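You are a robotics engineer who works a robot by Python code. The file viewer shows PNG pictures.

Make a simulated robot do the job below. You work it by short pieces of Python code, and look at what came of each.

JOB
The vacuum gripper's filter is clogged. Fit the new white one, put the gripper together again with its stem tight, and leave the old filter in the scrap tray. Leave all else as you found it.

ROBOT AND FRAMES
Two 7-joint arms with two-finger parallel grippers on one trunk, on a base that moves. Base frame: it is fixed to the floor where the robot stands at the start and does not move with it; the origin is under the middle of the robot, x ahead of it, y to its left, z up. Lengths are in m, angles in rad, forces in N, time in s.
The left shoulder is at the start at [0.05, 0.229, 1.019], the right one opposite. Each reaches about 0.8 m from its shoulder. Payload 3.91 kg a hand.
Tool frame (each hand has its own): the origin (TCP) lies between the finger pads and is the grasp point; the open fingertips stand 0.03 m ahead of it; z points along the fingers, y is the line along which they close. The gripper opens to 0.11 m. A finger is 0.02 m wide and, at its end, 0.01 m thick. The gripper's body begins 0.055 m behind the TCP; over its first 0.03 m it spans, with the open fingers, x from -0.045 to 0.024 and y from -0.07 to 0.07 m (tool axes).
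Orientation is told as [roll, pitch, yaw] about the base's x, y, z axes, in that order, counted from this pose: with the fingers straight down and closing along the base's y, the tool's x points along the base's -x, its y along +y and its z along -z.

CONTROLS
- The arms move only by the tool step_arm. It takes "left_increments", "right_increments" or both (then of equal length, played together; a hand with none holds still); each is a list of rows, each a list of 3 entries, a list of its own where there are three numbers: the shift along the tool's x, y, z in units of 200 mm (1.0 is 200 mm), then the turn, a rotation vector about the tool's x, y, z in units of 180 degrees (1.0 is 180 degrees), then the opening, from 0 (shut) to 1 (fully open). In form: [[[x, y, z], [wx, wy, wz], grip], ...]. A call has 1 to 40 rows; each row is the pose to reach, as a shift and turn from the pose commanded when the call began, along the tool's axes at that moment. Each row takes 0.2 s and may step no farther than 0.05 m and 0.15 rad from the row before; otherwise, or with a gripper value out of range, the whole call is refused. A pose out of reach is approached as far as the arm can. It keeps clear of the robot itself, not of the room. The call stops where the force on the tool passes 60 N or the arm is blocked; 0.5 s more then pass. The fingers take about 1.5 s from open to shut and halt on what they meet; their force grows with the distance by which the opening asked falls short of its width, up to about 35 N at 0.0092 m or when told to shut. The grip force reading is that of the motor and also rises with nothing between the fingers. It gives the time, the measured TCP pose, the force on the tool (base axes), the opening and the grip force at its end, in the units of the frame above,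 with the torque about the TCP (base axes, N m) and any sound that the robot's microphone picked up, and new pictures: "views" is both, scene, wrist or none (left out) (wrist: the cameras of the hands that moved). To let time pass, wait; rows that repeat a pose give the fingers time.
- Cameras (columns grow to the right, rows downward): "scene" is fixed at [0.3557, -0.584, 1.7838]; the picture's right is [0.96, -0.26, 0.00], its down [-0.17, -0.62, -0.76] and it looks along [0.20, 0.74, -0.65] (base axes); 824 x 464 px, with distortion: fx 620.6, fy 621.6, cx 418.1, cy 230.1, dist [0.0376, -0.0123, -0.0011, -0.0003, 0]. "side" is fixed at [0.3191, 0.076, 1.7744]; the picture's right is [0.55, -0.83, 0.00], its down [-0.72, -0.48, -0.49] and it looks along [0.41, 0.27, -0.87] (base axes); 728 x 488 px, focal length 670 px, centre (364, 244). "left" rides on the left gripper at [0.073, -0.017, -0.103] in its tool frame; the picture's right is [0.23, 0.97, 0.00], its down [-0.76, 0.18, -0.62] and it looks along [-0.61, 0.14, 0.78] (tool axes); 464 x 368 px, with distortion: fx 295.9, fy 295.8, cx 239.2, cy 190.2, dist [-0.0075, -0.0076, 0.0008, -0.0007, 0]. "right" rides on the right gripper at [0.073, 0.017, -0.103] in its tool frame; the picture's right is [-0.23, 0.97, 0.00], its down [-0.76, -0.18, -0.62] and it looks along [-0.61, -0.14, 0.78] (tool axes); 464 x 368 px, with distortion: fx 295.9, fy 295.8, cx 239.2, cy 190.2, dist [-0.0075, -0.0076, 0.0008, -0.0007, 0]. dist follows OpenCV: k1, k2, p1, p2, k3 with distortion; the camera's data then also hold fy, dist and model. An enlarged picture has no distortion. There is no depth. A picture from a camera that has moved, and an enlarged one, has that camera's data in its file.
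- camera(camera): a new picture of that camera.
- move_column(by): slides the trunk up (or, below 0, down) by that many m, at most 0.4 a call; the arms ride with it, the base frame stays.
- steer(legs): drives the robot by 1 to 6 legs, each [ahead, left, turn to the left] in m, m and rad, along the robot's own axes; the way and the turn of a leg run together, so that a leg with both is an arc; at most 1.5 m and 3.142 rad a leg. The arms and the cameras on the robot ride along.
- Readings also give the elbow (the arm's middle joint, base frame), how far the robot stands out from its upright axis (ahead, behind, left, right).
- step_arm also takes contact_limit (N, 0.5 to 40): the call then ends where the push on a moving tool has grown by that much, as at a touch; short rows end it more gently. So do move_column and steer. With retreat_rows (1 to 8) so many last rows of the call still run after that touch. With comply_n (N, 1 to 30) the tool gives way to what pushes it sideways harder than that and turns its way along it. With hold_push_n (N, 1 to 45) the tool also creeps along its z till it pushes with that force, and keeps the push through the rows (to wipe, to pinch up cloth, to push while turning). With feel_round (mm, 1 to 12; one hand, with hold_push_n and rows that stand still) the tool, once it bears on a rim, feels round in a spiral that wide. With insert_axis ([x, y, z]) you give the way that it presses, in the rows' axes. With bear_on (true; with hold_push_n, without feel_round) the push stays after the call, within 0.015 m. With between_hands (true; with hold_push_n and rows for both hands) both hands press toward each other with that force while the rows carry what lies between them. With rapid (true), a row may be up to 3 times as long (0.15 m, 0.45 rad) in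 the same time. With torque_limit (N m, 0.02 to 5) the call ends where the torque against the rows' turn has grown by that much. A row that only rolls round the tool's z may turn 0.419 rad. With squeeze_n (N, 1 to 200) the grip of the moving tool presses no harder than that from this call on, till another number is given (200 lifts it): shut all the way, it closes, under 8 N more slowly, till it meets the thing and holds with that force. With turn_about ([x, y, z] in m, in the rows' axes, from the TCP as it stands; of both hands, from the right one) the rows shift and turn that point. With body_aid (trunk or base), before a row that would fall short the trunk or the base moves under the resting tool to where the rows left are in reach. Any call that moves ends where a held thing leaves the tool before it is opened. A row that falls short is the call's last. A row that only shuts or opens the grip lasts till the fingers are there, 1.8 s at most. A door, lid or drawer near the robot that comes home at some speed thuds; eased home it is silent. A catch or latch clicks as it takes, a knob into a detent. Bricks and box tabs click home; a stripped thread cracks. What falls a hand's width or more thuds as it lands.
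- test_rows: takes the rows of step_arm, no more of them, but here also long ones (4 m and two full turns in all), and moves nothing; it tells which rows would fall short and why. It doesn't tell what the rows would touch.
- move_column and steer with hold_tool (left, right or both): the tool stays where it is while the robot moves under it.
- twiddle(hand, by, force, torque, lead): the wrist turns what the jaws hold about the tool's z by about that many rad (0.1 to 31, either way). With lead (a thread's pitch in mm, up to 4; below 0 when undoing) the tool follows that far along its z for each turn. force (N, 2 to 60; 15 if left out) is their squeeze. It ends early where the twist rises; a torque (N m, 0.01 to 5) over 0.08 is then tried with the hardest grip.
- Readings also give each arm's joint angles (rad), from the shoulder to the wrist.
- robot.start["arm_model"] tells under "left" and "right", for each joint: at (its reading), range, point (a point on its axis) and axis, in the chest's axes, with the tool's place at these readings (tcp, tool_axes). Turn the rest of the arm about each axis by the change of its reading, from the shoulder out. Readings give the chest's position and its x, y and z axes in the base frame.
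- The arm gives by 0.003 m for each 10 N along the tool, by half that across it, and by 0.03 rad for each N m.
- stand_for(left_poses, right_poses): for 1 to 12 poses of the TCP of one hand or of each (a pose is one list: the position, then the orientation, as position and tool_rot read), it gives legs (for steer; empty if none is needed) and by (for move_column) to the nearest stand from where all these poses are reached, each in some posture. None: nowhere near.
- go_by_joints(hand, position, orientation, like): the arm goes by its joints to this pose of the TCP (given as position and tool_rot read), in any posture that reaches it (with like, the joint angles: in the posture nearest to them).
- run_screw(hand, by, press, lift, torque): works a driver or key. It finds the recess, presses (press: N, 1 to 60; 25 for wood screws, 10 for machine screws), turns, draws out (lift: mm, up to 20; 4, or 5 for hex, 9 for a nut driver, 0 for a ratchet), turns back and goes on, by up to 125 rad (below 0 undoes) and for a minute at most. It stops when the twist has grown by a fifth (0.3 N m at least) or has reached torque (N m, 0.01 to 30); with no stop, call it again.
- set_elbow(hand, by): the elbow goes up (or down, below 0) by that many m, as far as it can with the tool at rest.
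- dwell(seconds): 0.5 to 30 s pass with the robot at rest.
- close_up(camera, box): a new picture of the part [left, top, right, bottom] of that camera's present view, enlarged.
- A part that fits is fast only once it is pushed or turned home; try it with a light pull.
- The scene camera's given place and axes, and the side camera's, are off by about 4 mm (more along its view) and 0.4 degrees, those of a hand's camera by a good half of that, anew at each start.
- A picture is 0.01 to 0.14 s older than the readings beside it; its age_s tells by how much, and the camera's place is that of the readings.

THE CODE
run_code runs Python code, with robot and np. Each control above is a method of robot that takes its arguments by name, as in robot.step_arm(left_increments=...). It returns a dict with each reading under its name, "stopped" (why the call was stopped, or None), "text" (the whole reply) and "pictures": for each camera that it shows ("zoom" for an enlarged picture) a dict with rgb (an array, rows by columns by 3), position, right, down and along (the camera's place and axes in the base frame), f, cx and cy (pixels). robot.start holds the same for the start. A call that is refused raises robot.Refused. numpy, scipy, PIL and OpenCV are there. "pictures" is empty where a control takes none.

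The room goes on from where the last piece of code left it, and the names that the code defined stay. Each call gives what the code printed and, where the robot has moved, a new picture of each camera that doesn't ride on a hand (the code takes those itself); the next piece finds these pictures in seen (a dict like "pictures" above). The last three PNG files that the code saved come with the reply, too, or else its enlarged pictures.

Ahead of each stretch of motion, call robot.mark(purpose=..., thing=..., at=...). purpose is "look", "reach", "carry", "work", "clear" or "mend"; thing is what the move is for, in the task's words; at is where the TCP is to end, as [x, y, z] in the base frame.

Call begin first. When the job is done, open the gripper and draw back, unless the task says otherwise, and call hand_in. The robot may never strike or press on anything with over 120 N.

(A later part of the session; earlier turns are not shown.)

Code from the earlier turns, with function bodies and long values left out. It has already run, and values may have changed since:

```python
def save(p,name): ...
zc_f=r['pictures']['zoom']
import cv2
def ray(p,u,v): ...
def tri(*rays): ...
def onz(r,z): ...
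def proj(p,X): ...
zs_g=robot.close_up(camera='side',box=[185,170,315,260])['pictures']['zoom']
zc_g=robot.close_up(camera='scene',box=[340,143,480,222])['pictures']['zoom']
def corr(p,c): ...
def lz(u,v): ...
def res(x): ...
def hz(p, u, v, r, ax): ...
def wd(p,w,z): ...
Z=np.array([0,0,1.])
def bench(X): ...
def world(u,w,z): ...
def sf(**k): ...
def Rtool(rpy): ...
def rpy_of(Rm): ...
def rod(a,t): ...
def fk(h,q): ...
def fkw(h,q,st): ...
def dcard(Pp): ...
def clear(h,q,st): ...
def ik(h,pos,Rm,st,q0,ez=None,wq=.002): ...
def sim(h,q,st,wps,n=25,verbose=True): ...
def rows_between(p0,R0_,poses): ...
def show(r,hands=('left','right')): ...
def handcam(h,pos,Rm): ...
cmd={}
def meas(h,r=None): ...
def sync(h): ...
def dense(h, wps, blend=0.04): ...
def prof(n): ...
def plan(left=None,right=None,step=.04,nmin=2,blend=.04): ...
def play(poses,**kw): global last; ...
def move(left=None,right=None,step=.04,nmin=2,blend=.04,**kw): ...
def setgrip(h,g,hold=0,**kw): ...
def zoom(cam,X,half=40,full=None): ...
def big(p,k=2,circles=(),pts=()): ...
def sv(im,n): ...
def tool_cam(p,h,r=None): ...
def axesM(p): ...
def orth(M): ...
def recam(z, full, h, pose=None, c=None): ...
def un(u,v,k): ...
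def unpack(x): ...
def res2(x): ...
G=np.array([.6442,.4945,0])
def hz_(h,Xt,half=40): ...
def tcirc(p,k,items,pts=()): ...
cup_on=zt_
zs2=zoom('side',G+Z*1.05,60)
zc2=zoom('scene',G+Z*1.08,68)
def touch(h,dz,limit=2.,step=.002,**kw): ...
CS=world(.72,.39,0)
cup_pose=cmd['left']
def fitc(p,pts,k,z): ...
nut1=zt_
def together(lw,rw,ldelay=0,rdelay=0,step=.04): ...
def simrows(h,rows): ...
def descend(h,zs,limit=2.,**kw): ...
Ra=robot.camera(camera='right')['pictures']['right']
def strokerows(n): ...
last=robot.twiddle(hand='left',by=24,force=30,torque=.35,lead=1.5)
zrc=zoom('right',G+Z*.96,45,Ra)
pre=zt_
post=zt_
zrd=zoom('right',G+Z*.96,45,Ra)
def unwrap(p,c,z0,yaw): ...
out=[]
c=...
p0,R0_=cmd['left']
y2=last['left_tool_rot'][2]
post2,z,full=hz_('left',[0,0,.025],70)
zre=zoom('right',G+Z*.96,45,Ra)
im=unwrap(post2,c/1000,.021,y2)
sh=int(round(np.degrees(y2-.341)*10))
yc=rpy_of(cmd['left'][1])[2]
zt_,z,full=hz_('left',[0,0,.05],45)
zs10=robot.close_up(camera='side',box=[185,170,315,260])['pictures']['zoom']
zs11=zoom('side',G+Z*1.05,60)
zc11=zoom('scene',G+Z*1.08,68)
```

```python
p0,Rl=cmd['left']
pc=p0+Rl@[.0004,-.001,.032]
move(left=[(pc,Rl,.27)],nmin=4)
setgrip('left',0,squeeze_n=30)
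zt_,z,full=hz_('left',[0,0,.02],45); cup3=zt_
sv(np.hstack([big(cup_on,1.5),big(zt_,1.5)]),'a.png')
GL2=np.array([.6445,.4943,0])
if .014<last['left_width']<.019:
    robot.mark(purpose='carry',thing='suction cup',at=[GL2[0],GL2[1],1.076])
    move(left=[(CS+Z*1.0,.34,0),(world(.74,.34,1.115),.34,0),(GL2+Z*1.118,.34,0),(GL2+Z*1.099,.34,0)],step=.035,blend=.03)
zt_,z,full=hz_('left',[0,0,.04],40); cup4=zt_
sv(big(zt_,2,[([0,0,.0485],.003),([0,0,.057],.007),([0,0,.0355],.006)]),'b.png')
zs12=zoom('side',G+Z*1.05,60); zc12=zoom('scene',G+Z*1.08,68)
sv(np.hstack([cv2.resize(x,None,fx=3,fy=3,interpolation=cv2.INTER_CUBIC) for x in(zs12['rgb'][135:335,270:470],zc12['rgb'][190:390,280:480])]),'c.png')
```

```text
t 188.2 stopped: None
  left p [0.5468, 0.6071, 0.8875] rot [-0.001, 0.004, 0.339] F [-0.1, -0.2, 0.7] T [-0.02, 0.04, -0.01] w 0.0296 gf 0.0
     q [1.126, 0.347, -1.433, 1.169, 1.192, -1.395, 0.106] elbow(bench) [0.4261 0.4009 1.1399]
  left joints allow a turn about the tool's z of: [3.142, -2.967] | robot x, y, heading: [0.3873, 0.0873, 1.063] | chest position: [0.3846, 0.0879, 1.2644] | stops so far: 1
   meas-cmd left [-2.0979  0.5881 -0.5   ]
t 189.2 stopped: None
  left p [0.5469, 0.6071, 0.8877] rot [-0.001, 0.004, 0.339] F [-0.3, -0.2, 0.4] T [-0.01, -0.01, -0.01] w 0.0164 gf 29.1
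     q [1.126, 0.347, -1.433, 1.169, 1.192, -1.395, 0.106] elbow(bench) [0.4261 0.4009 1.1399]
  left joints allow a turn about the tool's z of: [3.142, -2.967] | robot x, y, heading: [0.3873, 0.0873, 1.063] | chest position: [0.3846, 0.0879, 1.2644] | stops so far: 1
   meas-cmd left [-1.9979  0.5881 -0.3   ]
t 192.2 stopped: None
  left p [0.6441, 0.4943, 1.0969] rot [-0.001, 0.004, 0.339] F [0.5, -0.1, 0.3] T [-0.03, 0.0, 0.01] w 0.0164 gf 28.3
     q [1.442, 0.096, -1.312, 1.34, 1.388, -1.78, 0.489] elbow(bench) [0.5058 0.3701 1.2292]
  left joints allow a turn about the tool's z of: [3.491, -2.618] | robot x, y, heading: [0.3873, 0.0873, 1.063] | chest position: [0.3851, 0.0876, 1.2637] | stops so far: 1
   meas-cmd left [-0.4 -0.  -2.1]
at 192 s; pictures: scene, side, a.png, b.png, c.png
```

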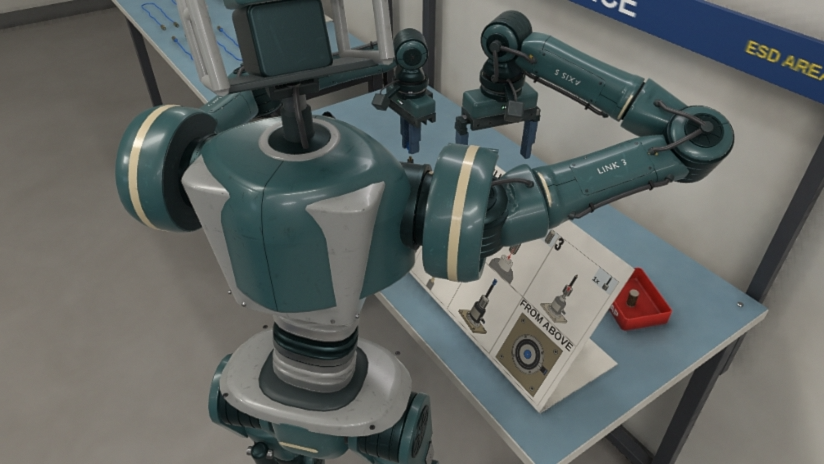

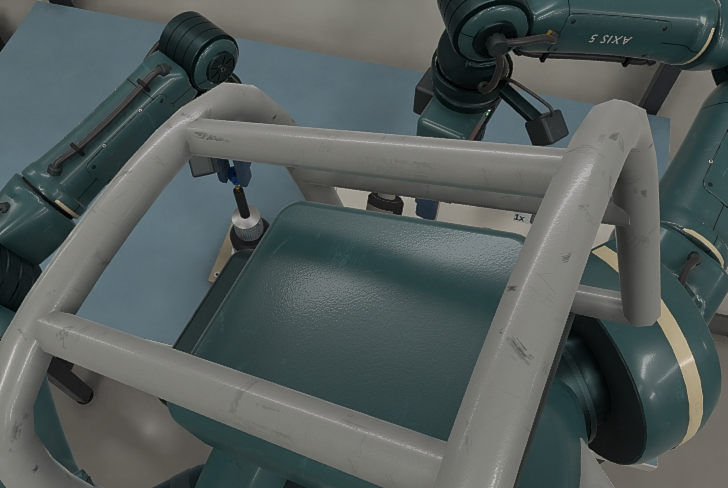

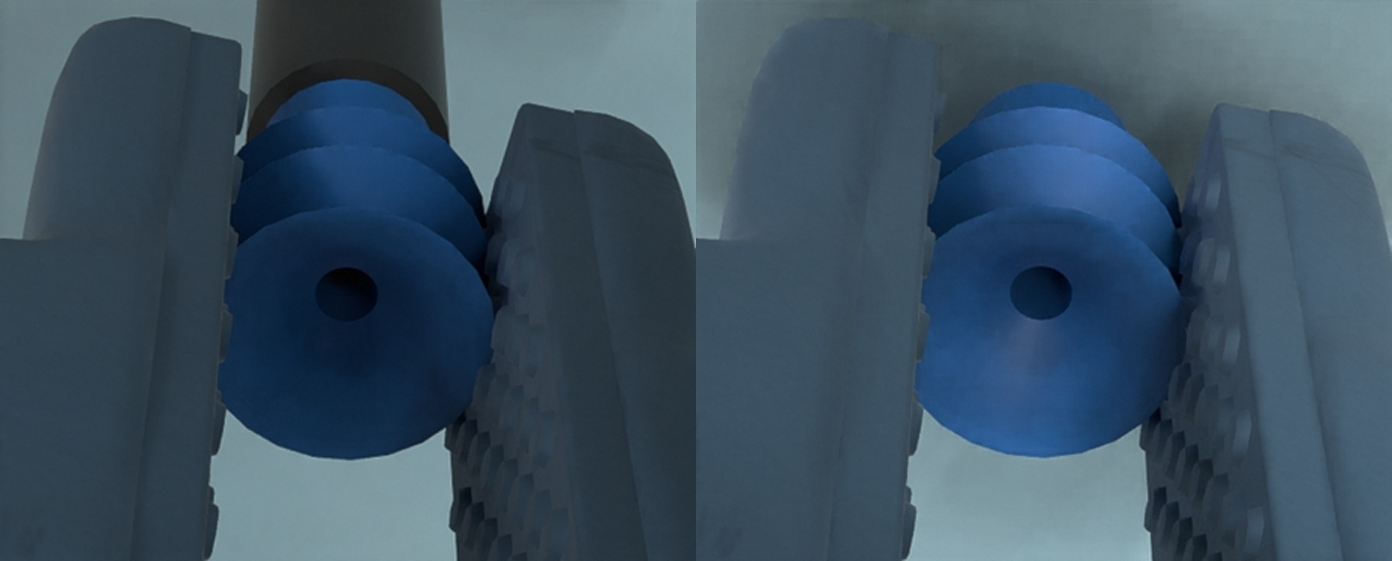

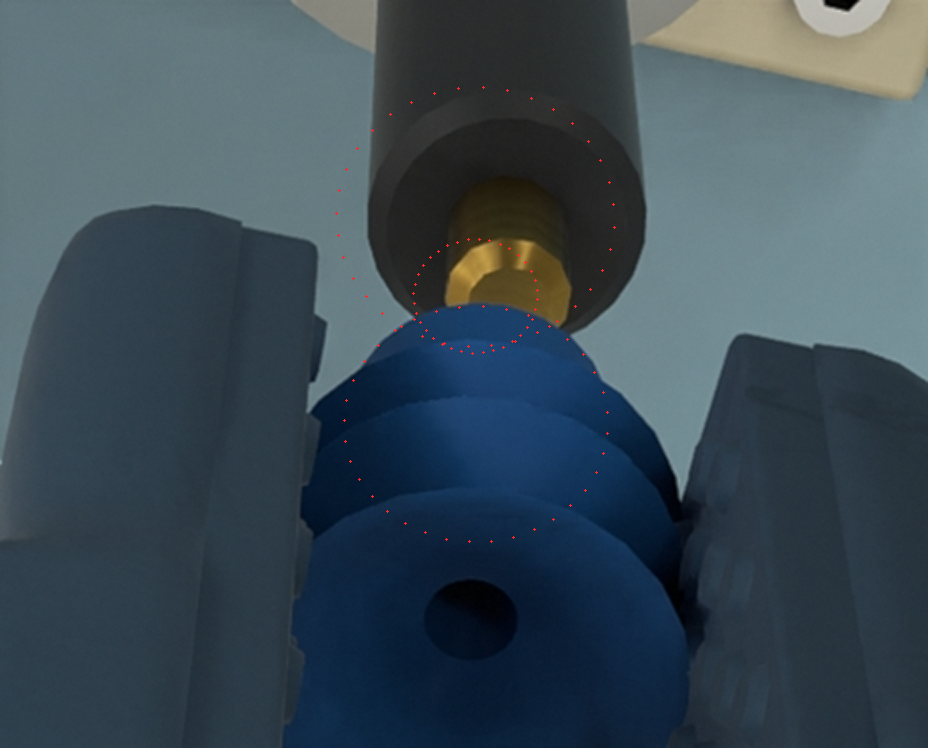

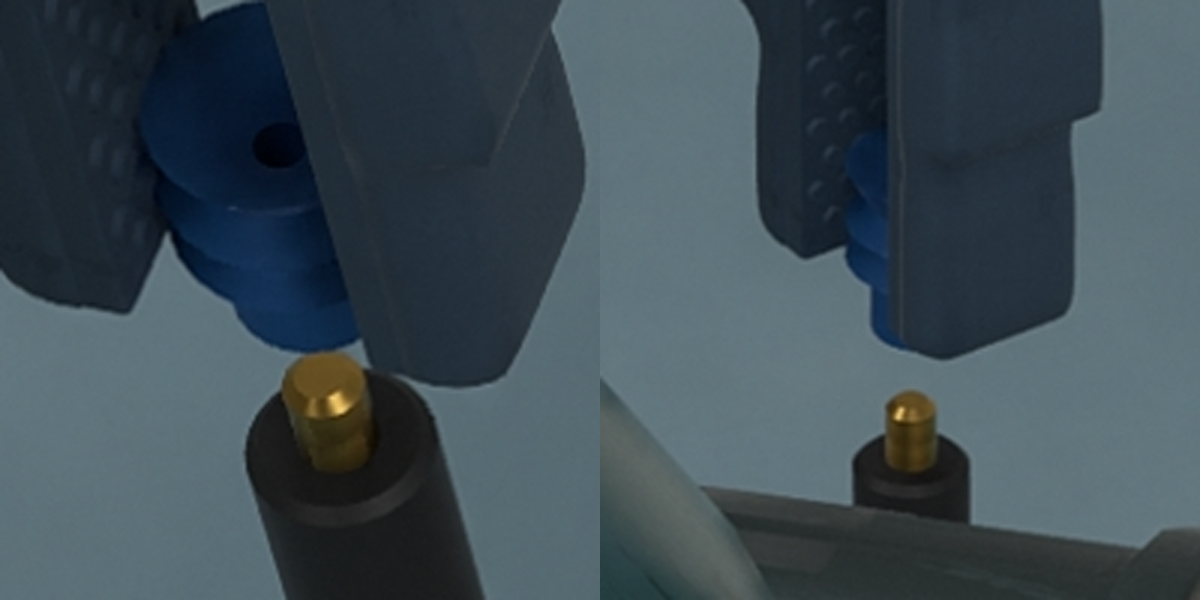

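```python
p0,Rl=cmd['left']
move(left=[(p0+Rl@[.00035,.0015,.009],Rl,0)],nmin=2)
zt_,z,full=hz_('left',[0,0,.04],40); cup5=zt_
sv(big(zt_,2,[([0,0,.048],.007),([0,0,.0355],.006)]),'b.png')
zs12=zoom('side',G+Z*1.05,60); zc12=zoom('scene',G+Z*1.08,68)
sv(np.hstack([cv2.resize(x,None,fx=3,fy=3,interpolation=cv2.INTER_CUBIC) for x in(zs12['rgb'][135:335,270:470],zc12['rgb'][190:390,280:480])]),'c.png')
```

```text
t 193.0 stopped: None
  left p [0.6424, 0.4948, 1.0883] rot [-0.001, 0.004, 0.339] F [0.1, 0.7, -0.6] T [-0.01, 0.03, 0.01] w 0.0164 gf 28.2
     q [1.428, 0.105, -1.319, 1.347, 1.377, -1.768, 0.485] elbow(bench) [0.5036 0.3727 1.2267]
  left joints allow a turn about the tool's z of: [3.491, -2.618] | robot x, y, heading: [0.3873, 0.0873, 1.063] | chest position: [0.3851, 0.0875, 1.2637] | stops so far: 1
   meas-cmd left [-1.2698 -0.7974 -1.7   ]
at 193 s; pictures: scene, side, b.png, c.png
```

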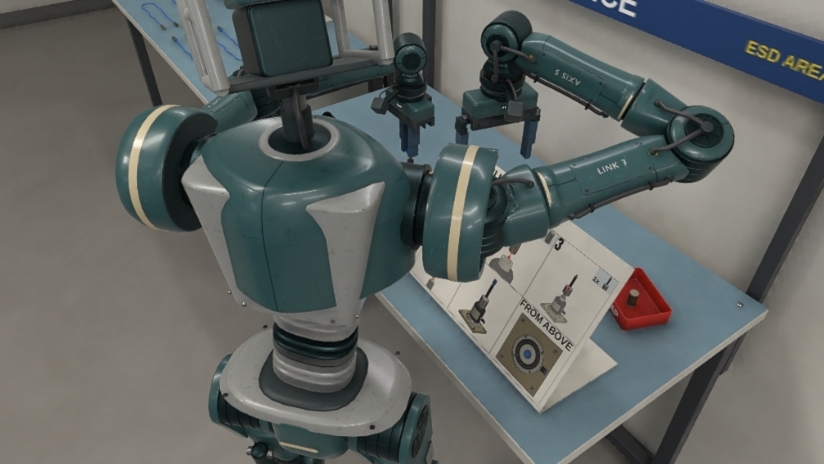

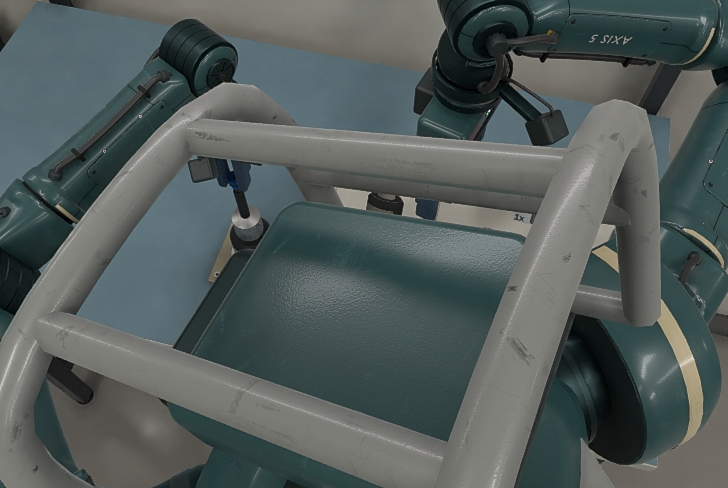

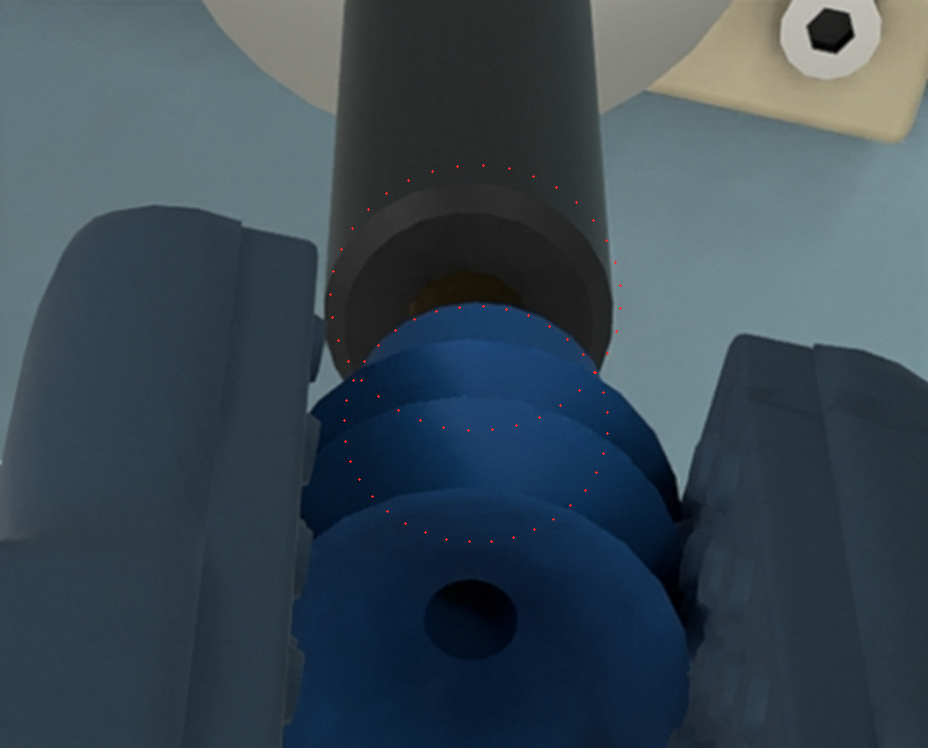

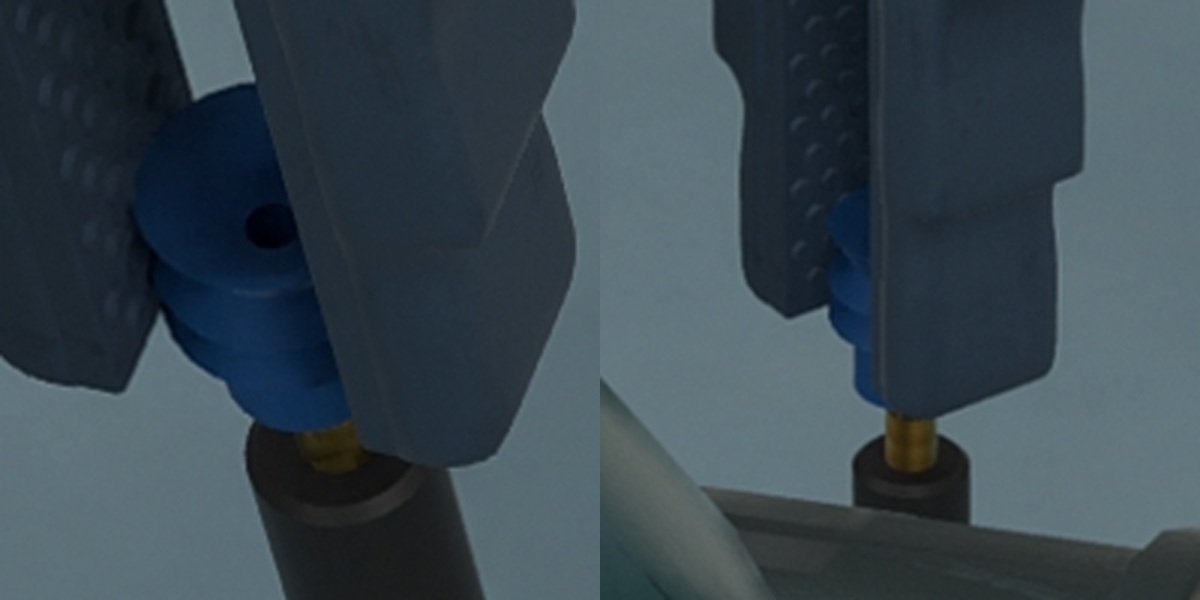

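```python
p0,Rl=cmd['left']; pxy=p0+Rl@[-.0005,-.0002,0]
robot.mark(purpose='work',thing='suction cup',at=[G[0],G[1],1.076])
r=play({'left':[(np.r_[pxy[:2],z],Rl,0) for z in(1.087,1.0845,1.082,1.080,1.078,1.0765,1.075,1.0735,1.072,1.0705)]},contact_limit=18)
if r['stopped']: cmd['left']=(np.r_[pxy[:2],meas('left')[0][2]],Rl)
zt_,z,full=hz_('left',[0,0,.02],45); cup6=zt_
sv(np.hstack([big(cup_on,1.5),big(zt_,1.5)]),'a.png')
zs12=zoom('side',G+Z*1.05,60); zc12=zoom('scene',G+Z*1.08,68)
sv(np.hstack([cv2.resize(x,None,fx=3,fy=3,interpolation=cv2.INTER_CUBIC) for x in(zs12['rgb'][135:335,270:470],zc12['rgb'][190:390,280:480])]),'c.png')
```

```text
t 195.1 stopped: None
  left p [0.6437, 0.4949, 1.0774] rot [-0.001, -0.001, 0.338] F [-0.4, 0.3, 14.5] T [-0.07, 0.07, 0.02] w 0.0164 gf 28.5
     q [1.429, 0.11, -1.356, 1.344, 1.388, -1.73, 0.483] elbow(bench) [0.5007 0.3721 1.2223]
  left joints allow a turn about the tool's z of: [3.491, -2.618] | robot x, y, heading: [0.3873, 0.0873, 1.063] | chest position: [0.3834, 0.0875, 1.2619] | heard: snap | stops so far: 1
   meas-cmd left [-0.5079 -0.6756  6.9   ]
at 195 s; pictures: scene, side, a.png, c.png
```

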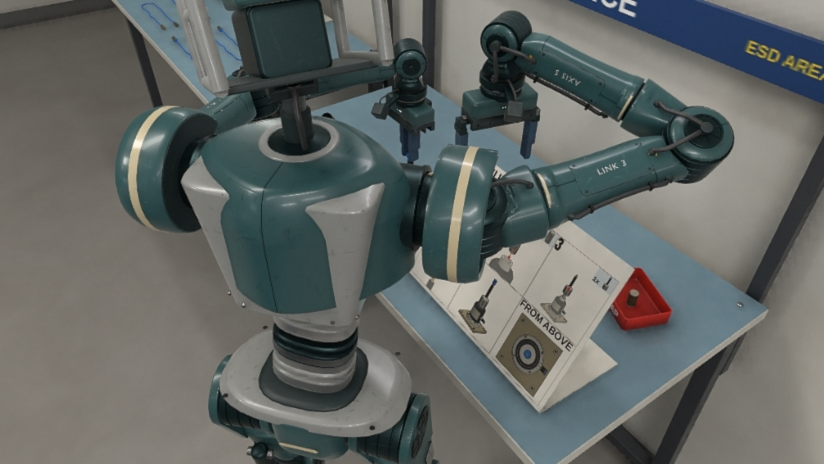

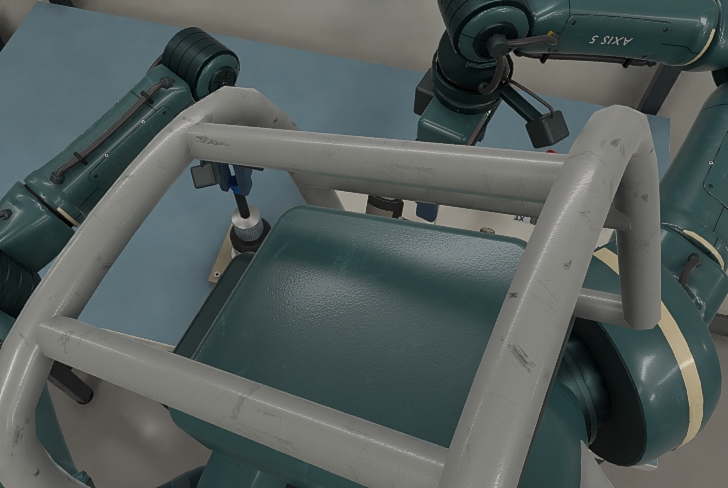

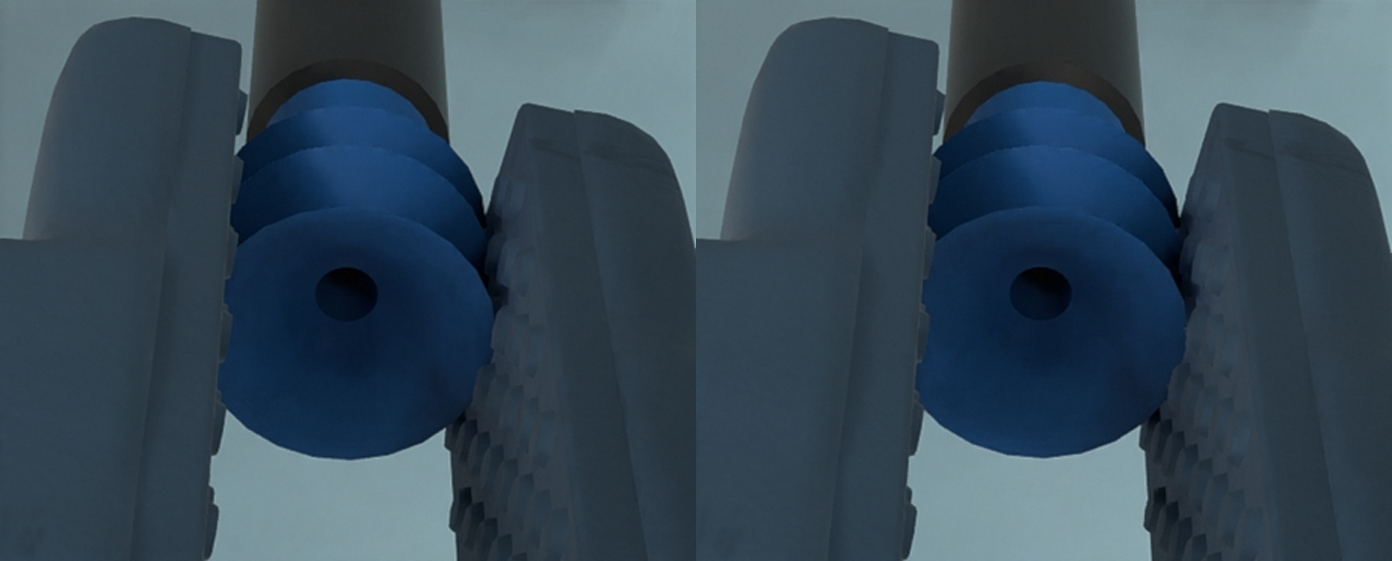

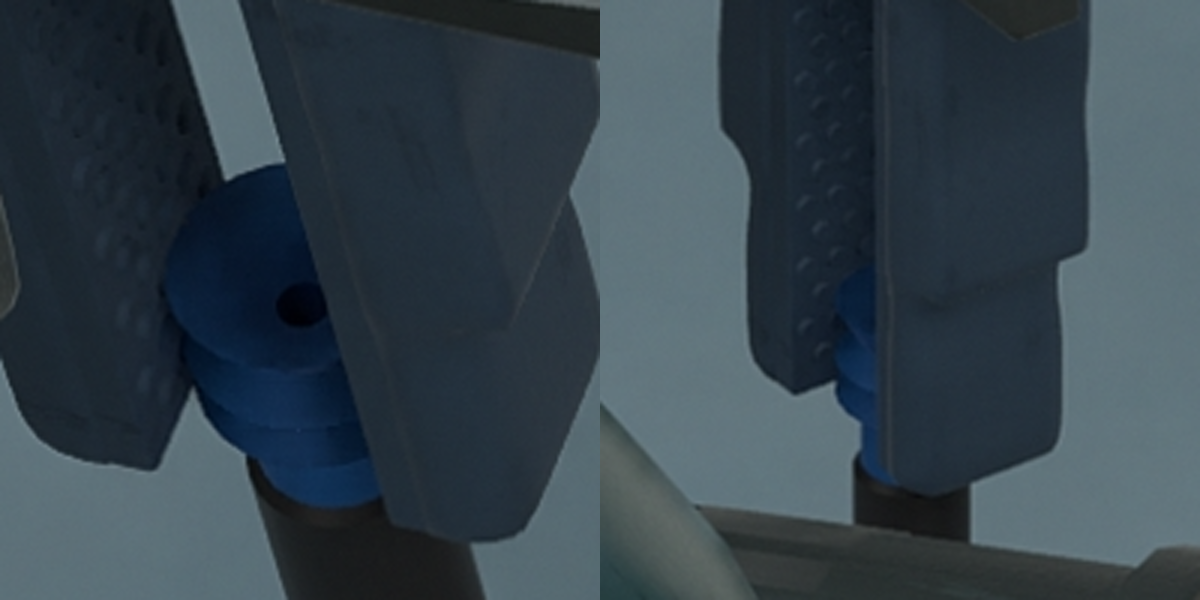

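```python
r=play({'left':[(np.r_[pxy[:2],z],Rl,0) for z in(1.074,1.077,1.0785,1.0795,1.0795)]})
zt_,z,full=hz_('left',[0,0,.02],45)
sv(np.hstack([big(cup_on,1.5),big(zt_,1.5)]),'a.png')
```

```text
t 196.2 stopped: None
  left p [0.6437, 0.4953, 1.0774] rot [-0.003, 0.004, 0.339] F [-0.5, -0.1, -4.5] T [-0.07, -0.07, 0.02] w 0.0164 gf 27.9
     q [1.429, 0.11, -1.353, 1.344, 1.391, -1.735, 0.483] elbow(bench) [0.5007 0.3721 1.2223]
  left joints allow a turn about the tool's z of: [3.491, -2.618] | robot x, y, heading: [0.3873, 0.0873, 1.063] | chest position: [0.3853, 0.0882, 1.2621] | stops so far: 1
   meas-cmd left [-0.5079 -0.2756 -2.1   ]
at 196 s; pictures: scene, side, a.png
```

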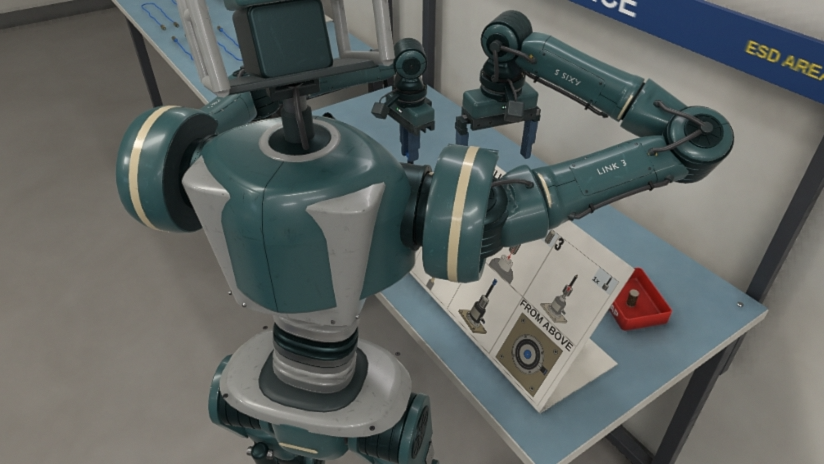

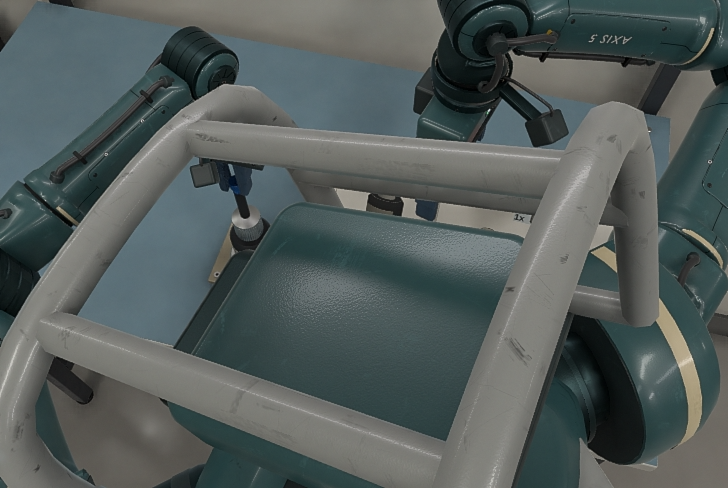

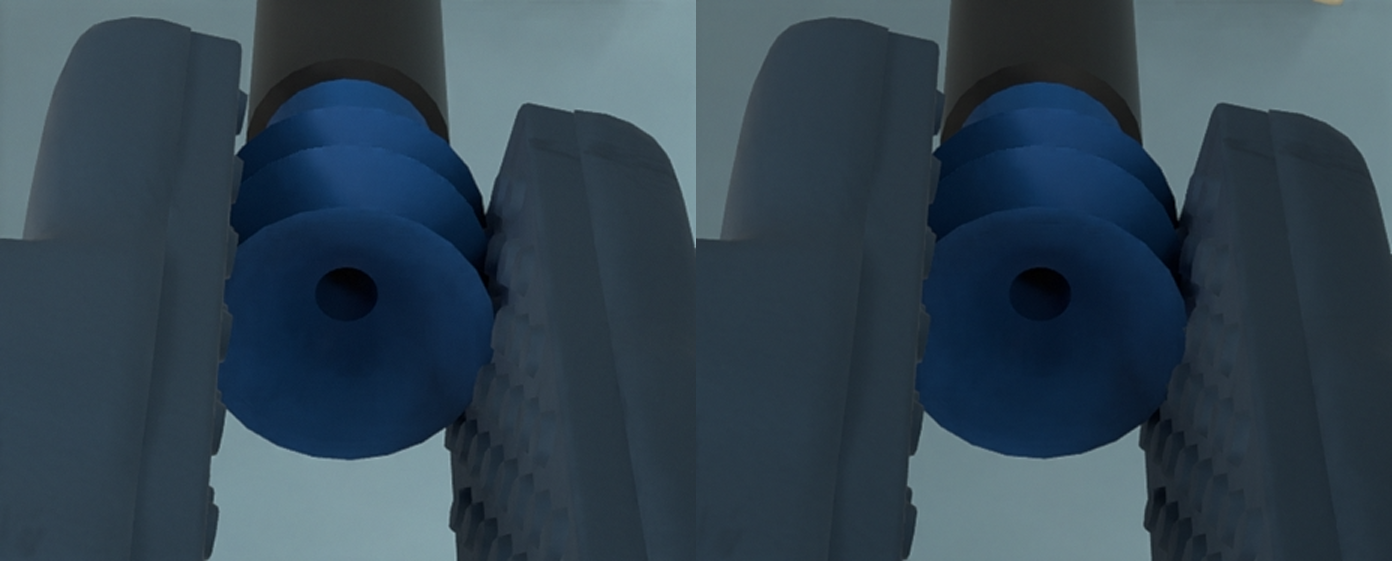

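```python
end=world(.62,.37,1.22)
robot.mark(purpose='clear',thing='vacuum gripper',at=list(map(float,end)))
play({'left':[(np.r_[pxy[:2],1.0785],Rl,.35)]},squeeze_n=200)
move(left=[(np.r_[pxy[:2],1.16],.34,.7),(end,.34,1.)],step=.035)
zsE=robot.close_up(camera='side',box=[185,170,315,260])['pictures']['zoom']; sv(np.hstack([zs_g['rgb'],zsE['rgb']]),'a.png')
zcE=robot.close_up(camera='scene',box=[590,245,760,345])['pictures']['zoom']; sv(np.vstack([zc_f['rgb'],zcE['rgb']]),'b.png')
zcE2=robot.close_up(camera='scene',box=[340,143,480,222])['pictures']['zoom']
LE=robot.camera(camera='left')['pictures']['left']; RE=robot.camera(camera='right')['pictures']['right']
sv(np.hstack([zc_g['rgb'][:368,330:500],zcE2['rgb'][:368,330:500],LE['rgb'],RE['rgb']]),'c.png')
```

```text
t 197.4 stopped: None
  left p [0.6437, 0.4951, 1.0775] rot [0.005, -0.005, 0.338] F [0.7, -0.1, -0.3] T [0.01, -0.01, 0.02] w 0.0382 gf 0.1
     q [1.429, 0.11, -1.354, 1.349, 1.384, -1.733, 0.487] elbow(bench) [0.4997 0.3747 1.2208]
  left joints allow a turn about the tool's z of: [3.491, -2.618] | robot x, y, heading: [0.3873, 0.0873, 1.063] | chest position: [0.385, 0.0879, 1.2623] | stops so far: 1
   meas-cmd left [-0.5079 -0.4756 -1.    ]
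t 200.0 stopped: None
  left p [0.4609, 0.5528, 1.2188] rot [0.003, -0.007, 0.337] F [0.2, -0.3, 0.3] T [-0.01, 0.04, -0.01] w 0.1087 gf 0.2
     q [1.826, 0.688, -1.44, 1.738, 1.817, -1.82, 0.374] elbow(bench) [0.346  0.4575 1.3281]
  left joints allow a turn about the tool's z of: [3.316, -2.618] | robot x, y, heading: [0.3873, 0.0873, 1.063] | chest position: [0.3849, 0.0879, 1.2623] | stops so far: 1
   meas-cmd left [-0.4171 -2.6157 -1.2   ]
at 200 s; pictures: scene, side, a.png, b.png, c.png
```

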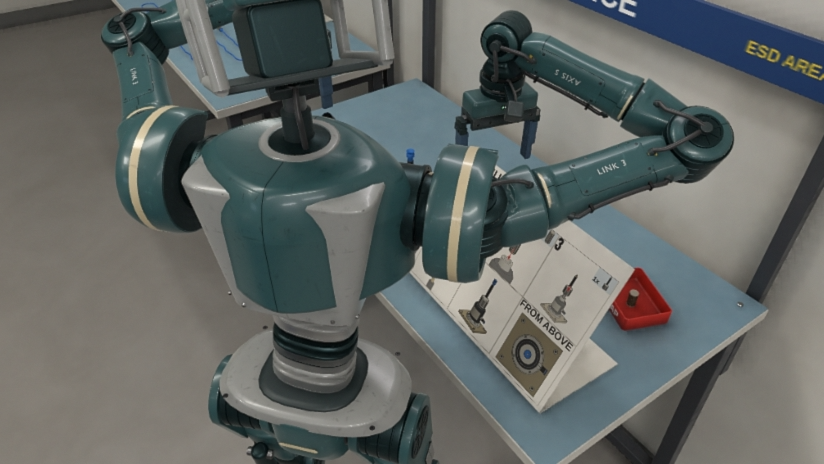

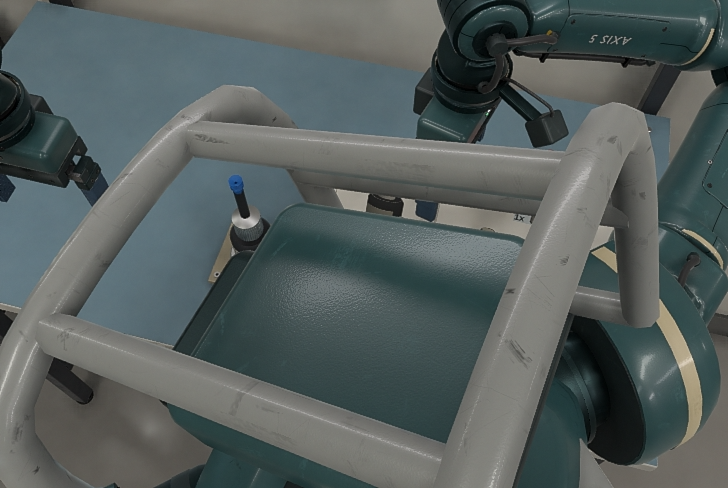

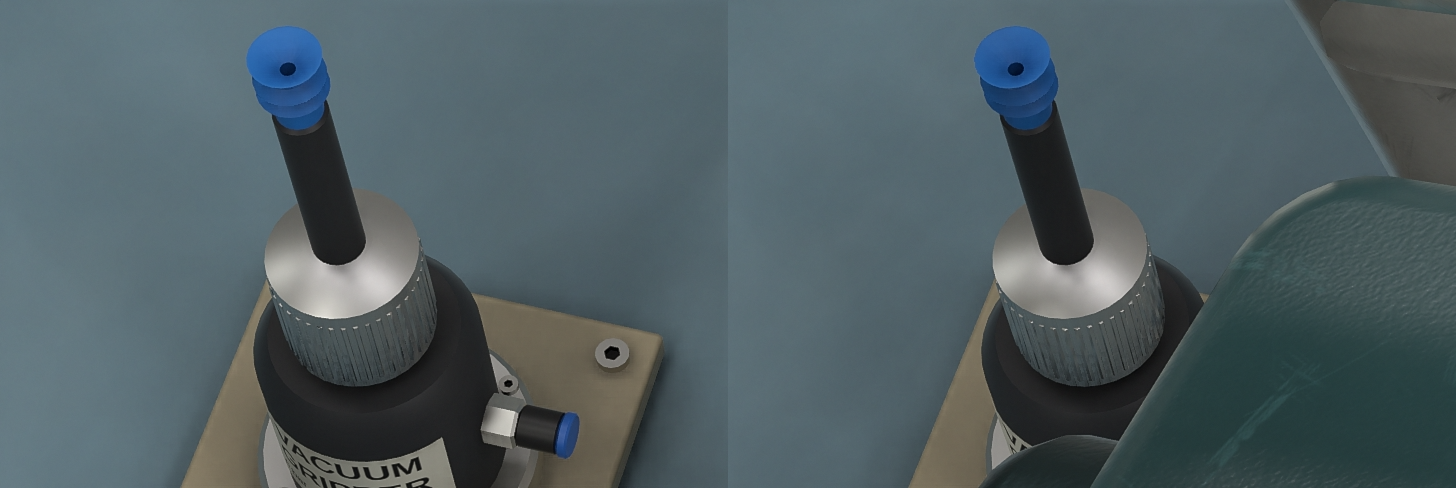

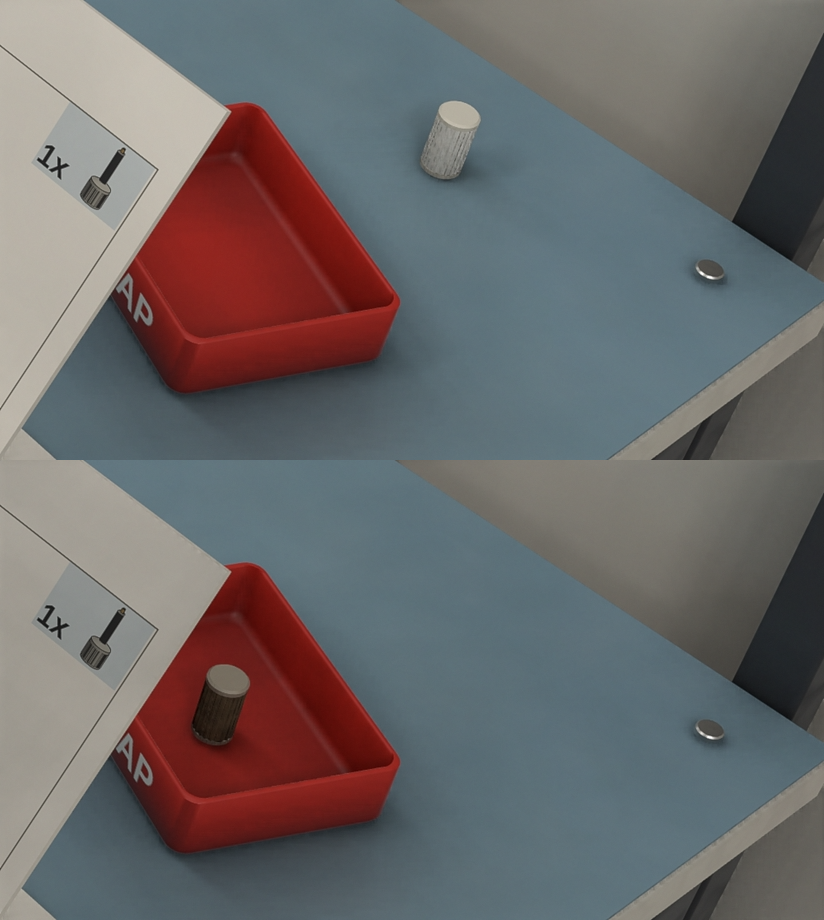

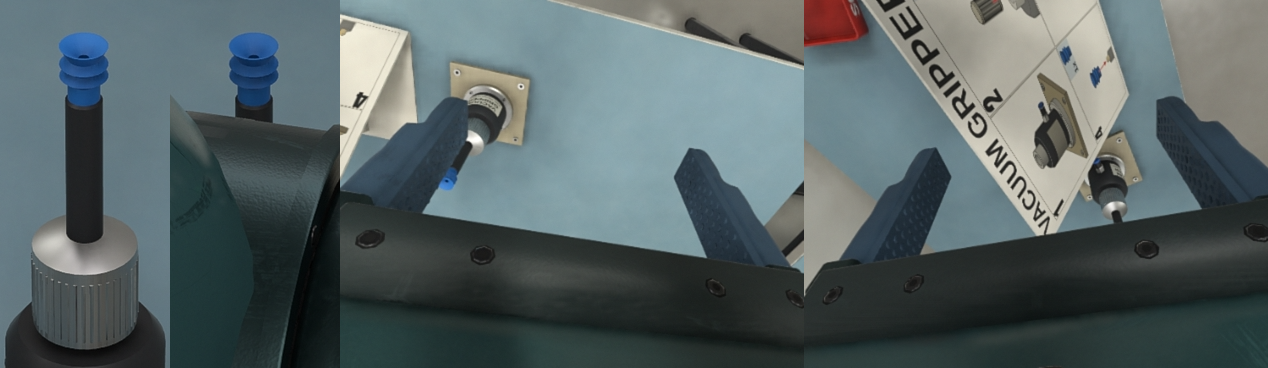

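Request:
hand_in()

```text
Handed in.
```

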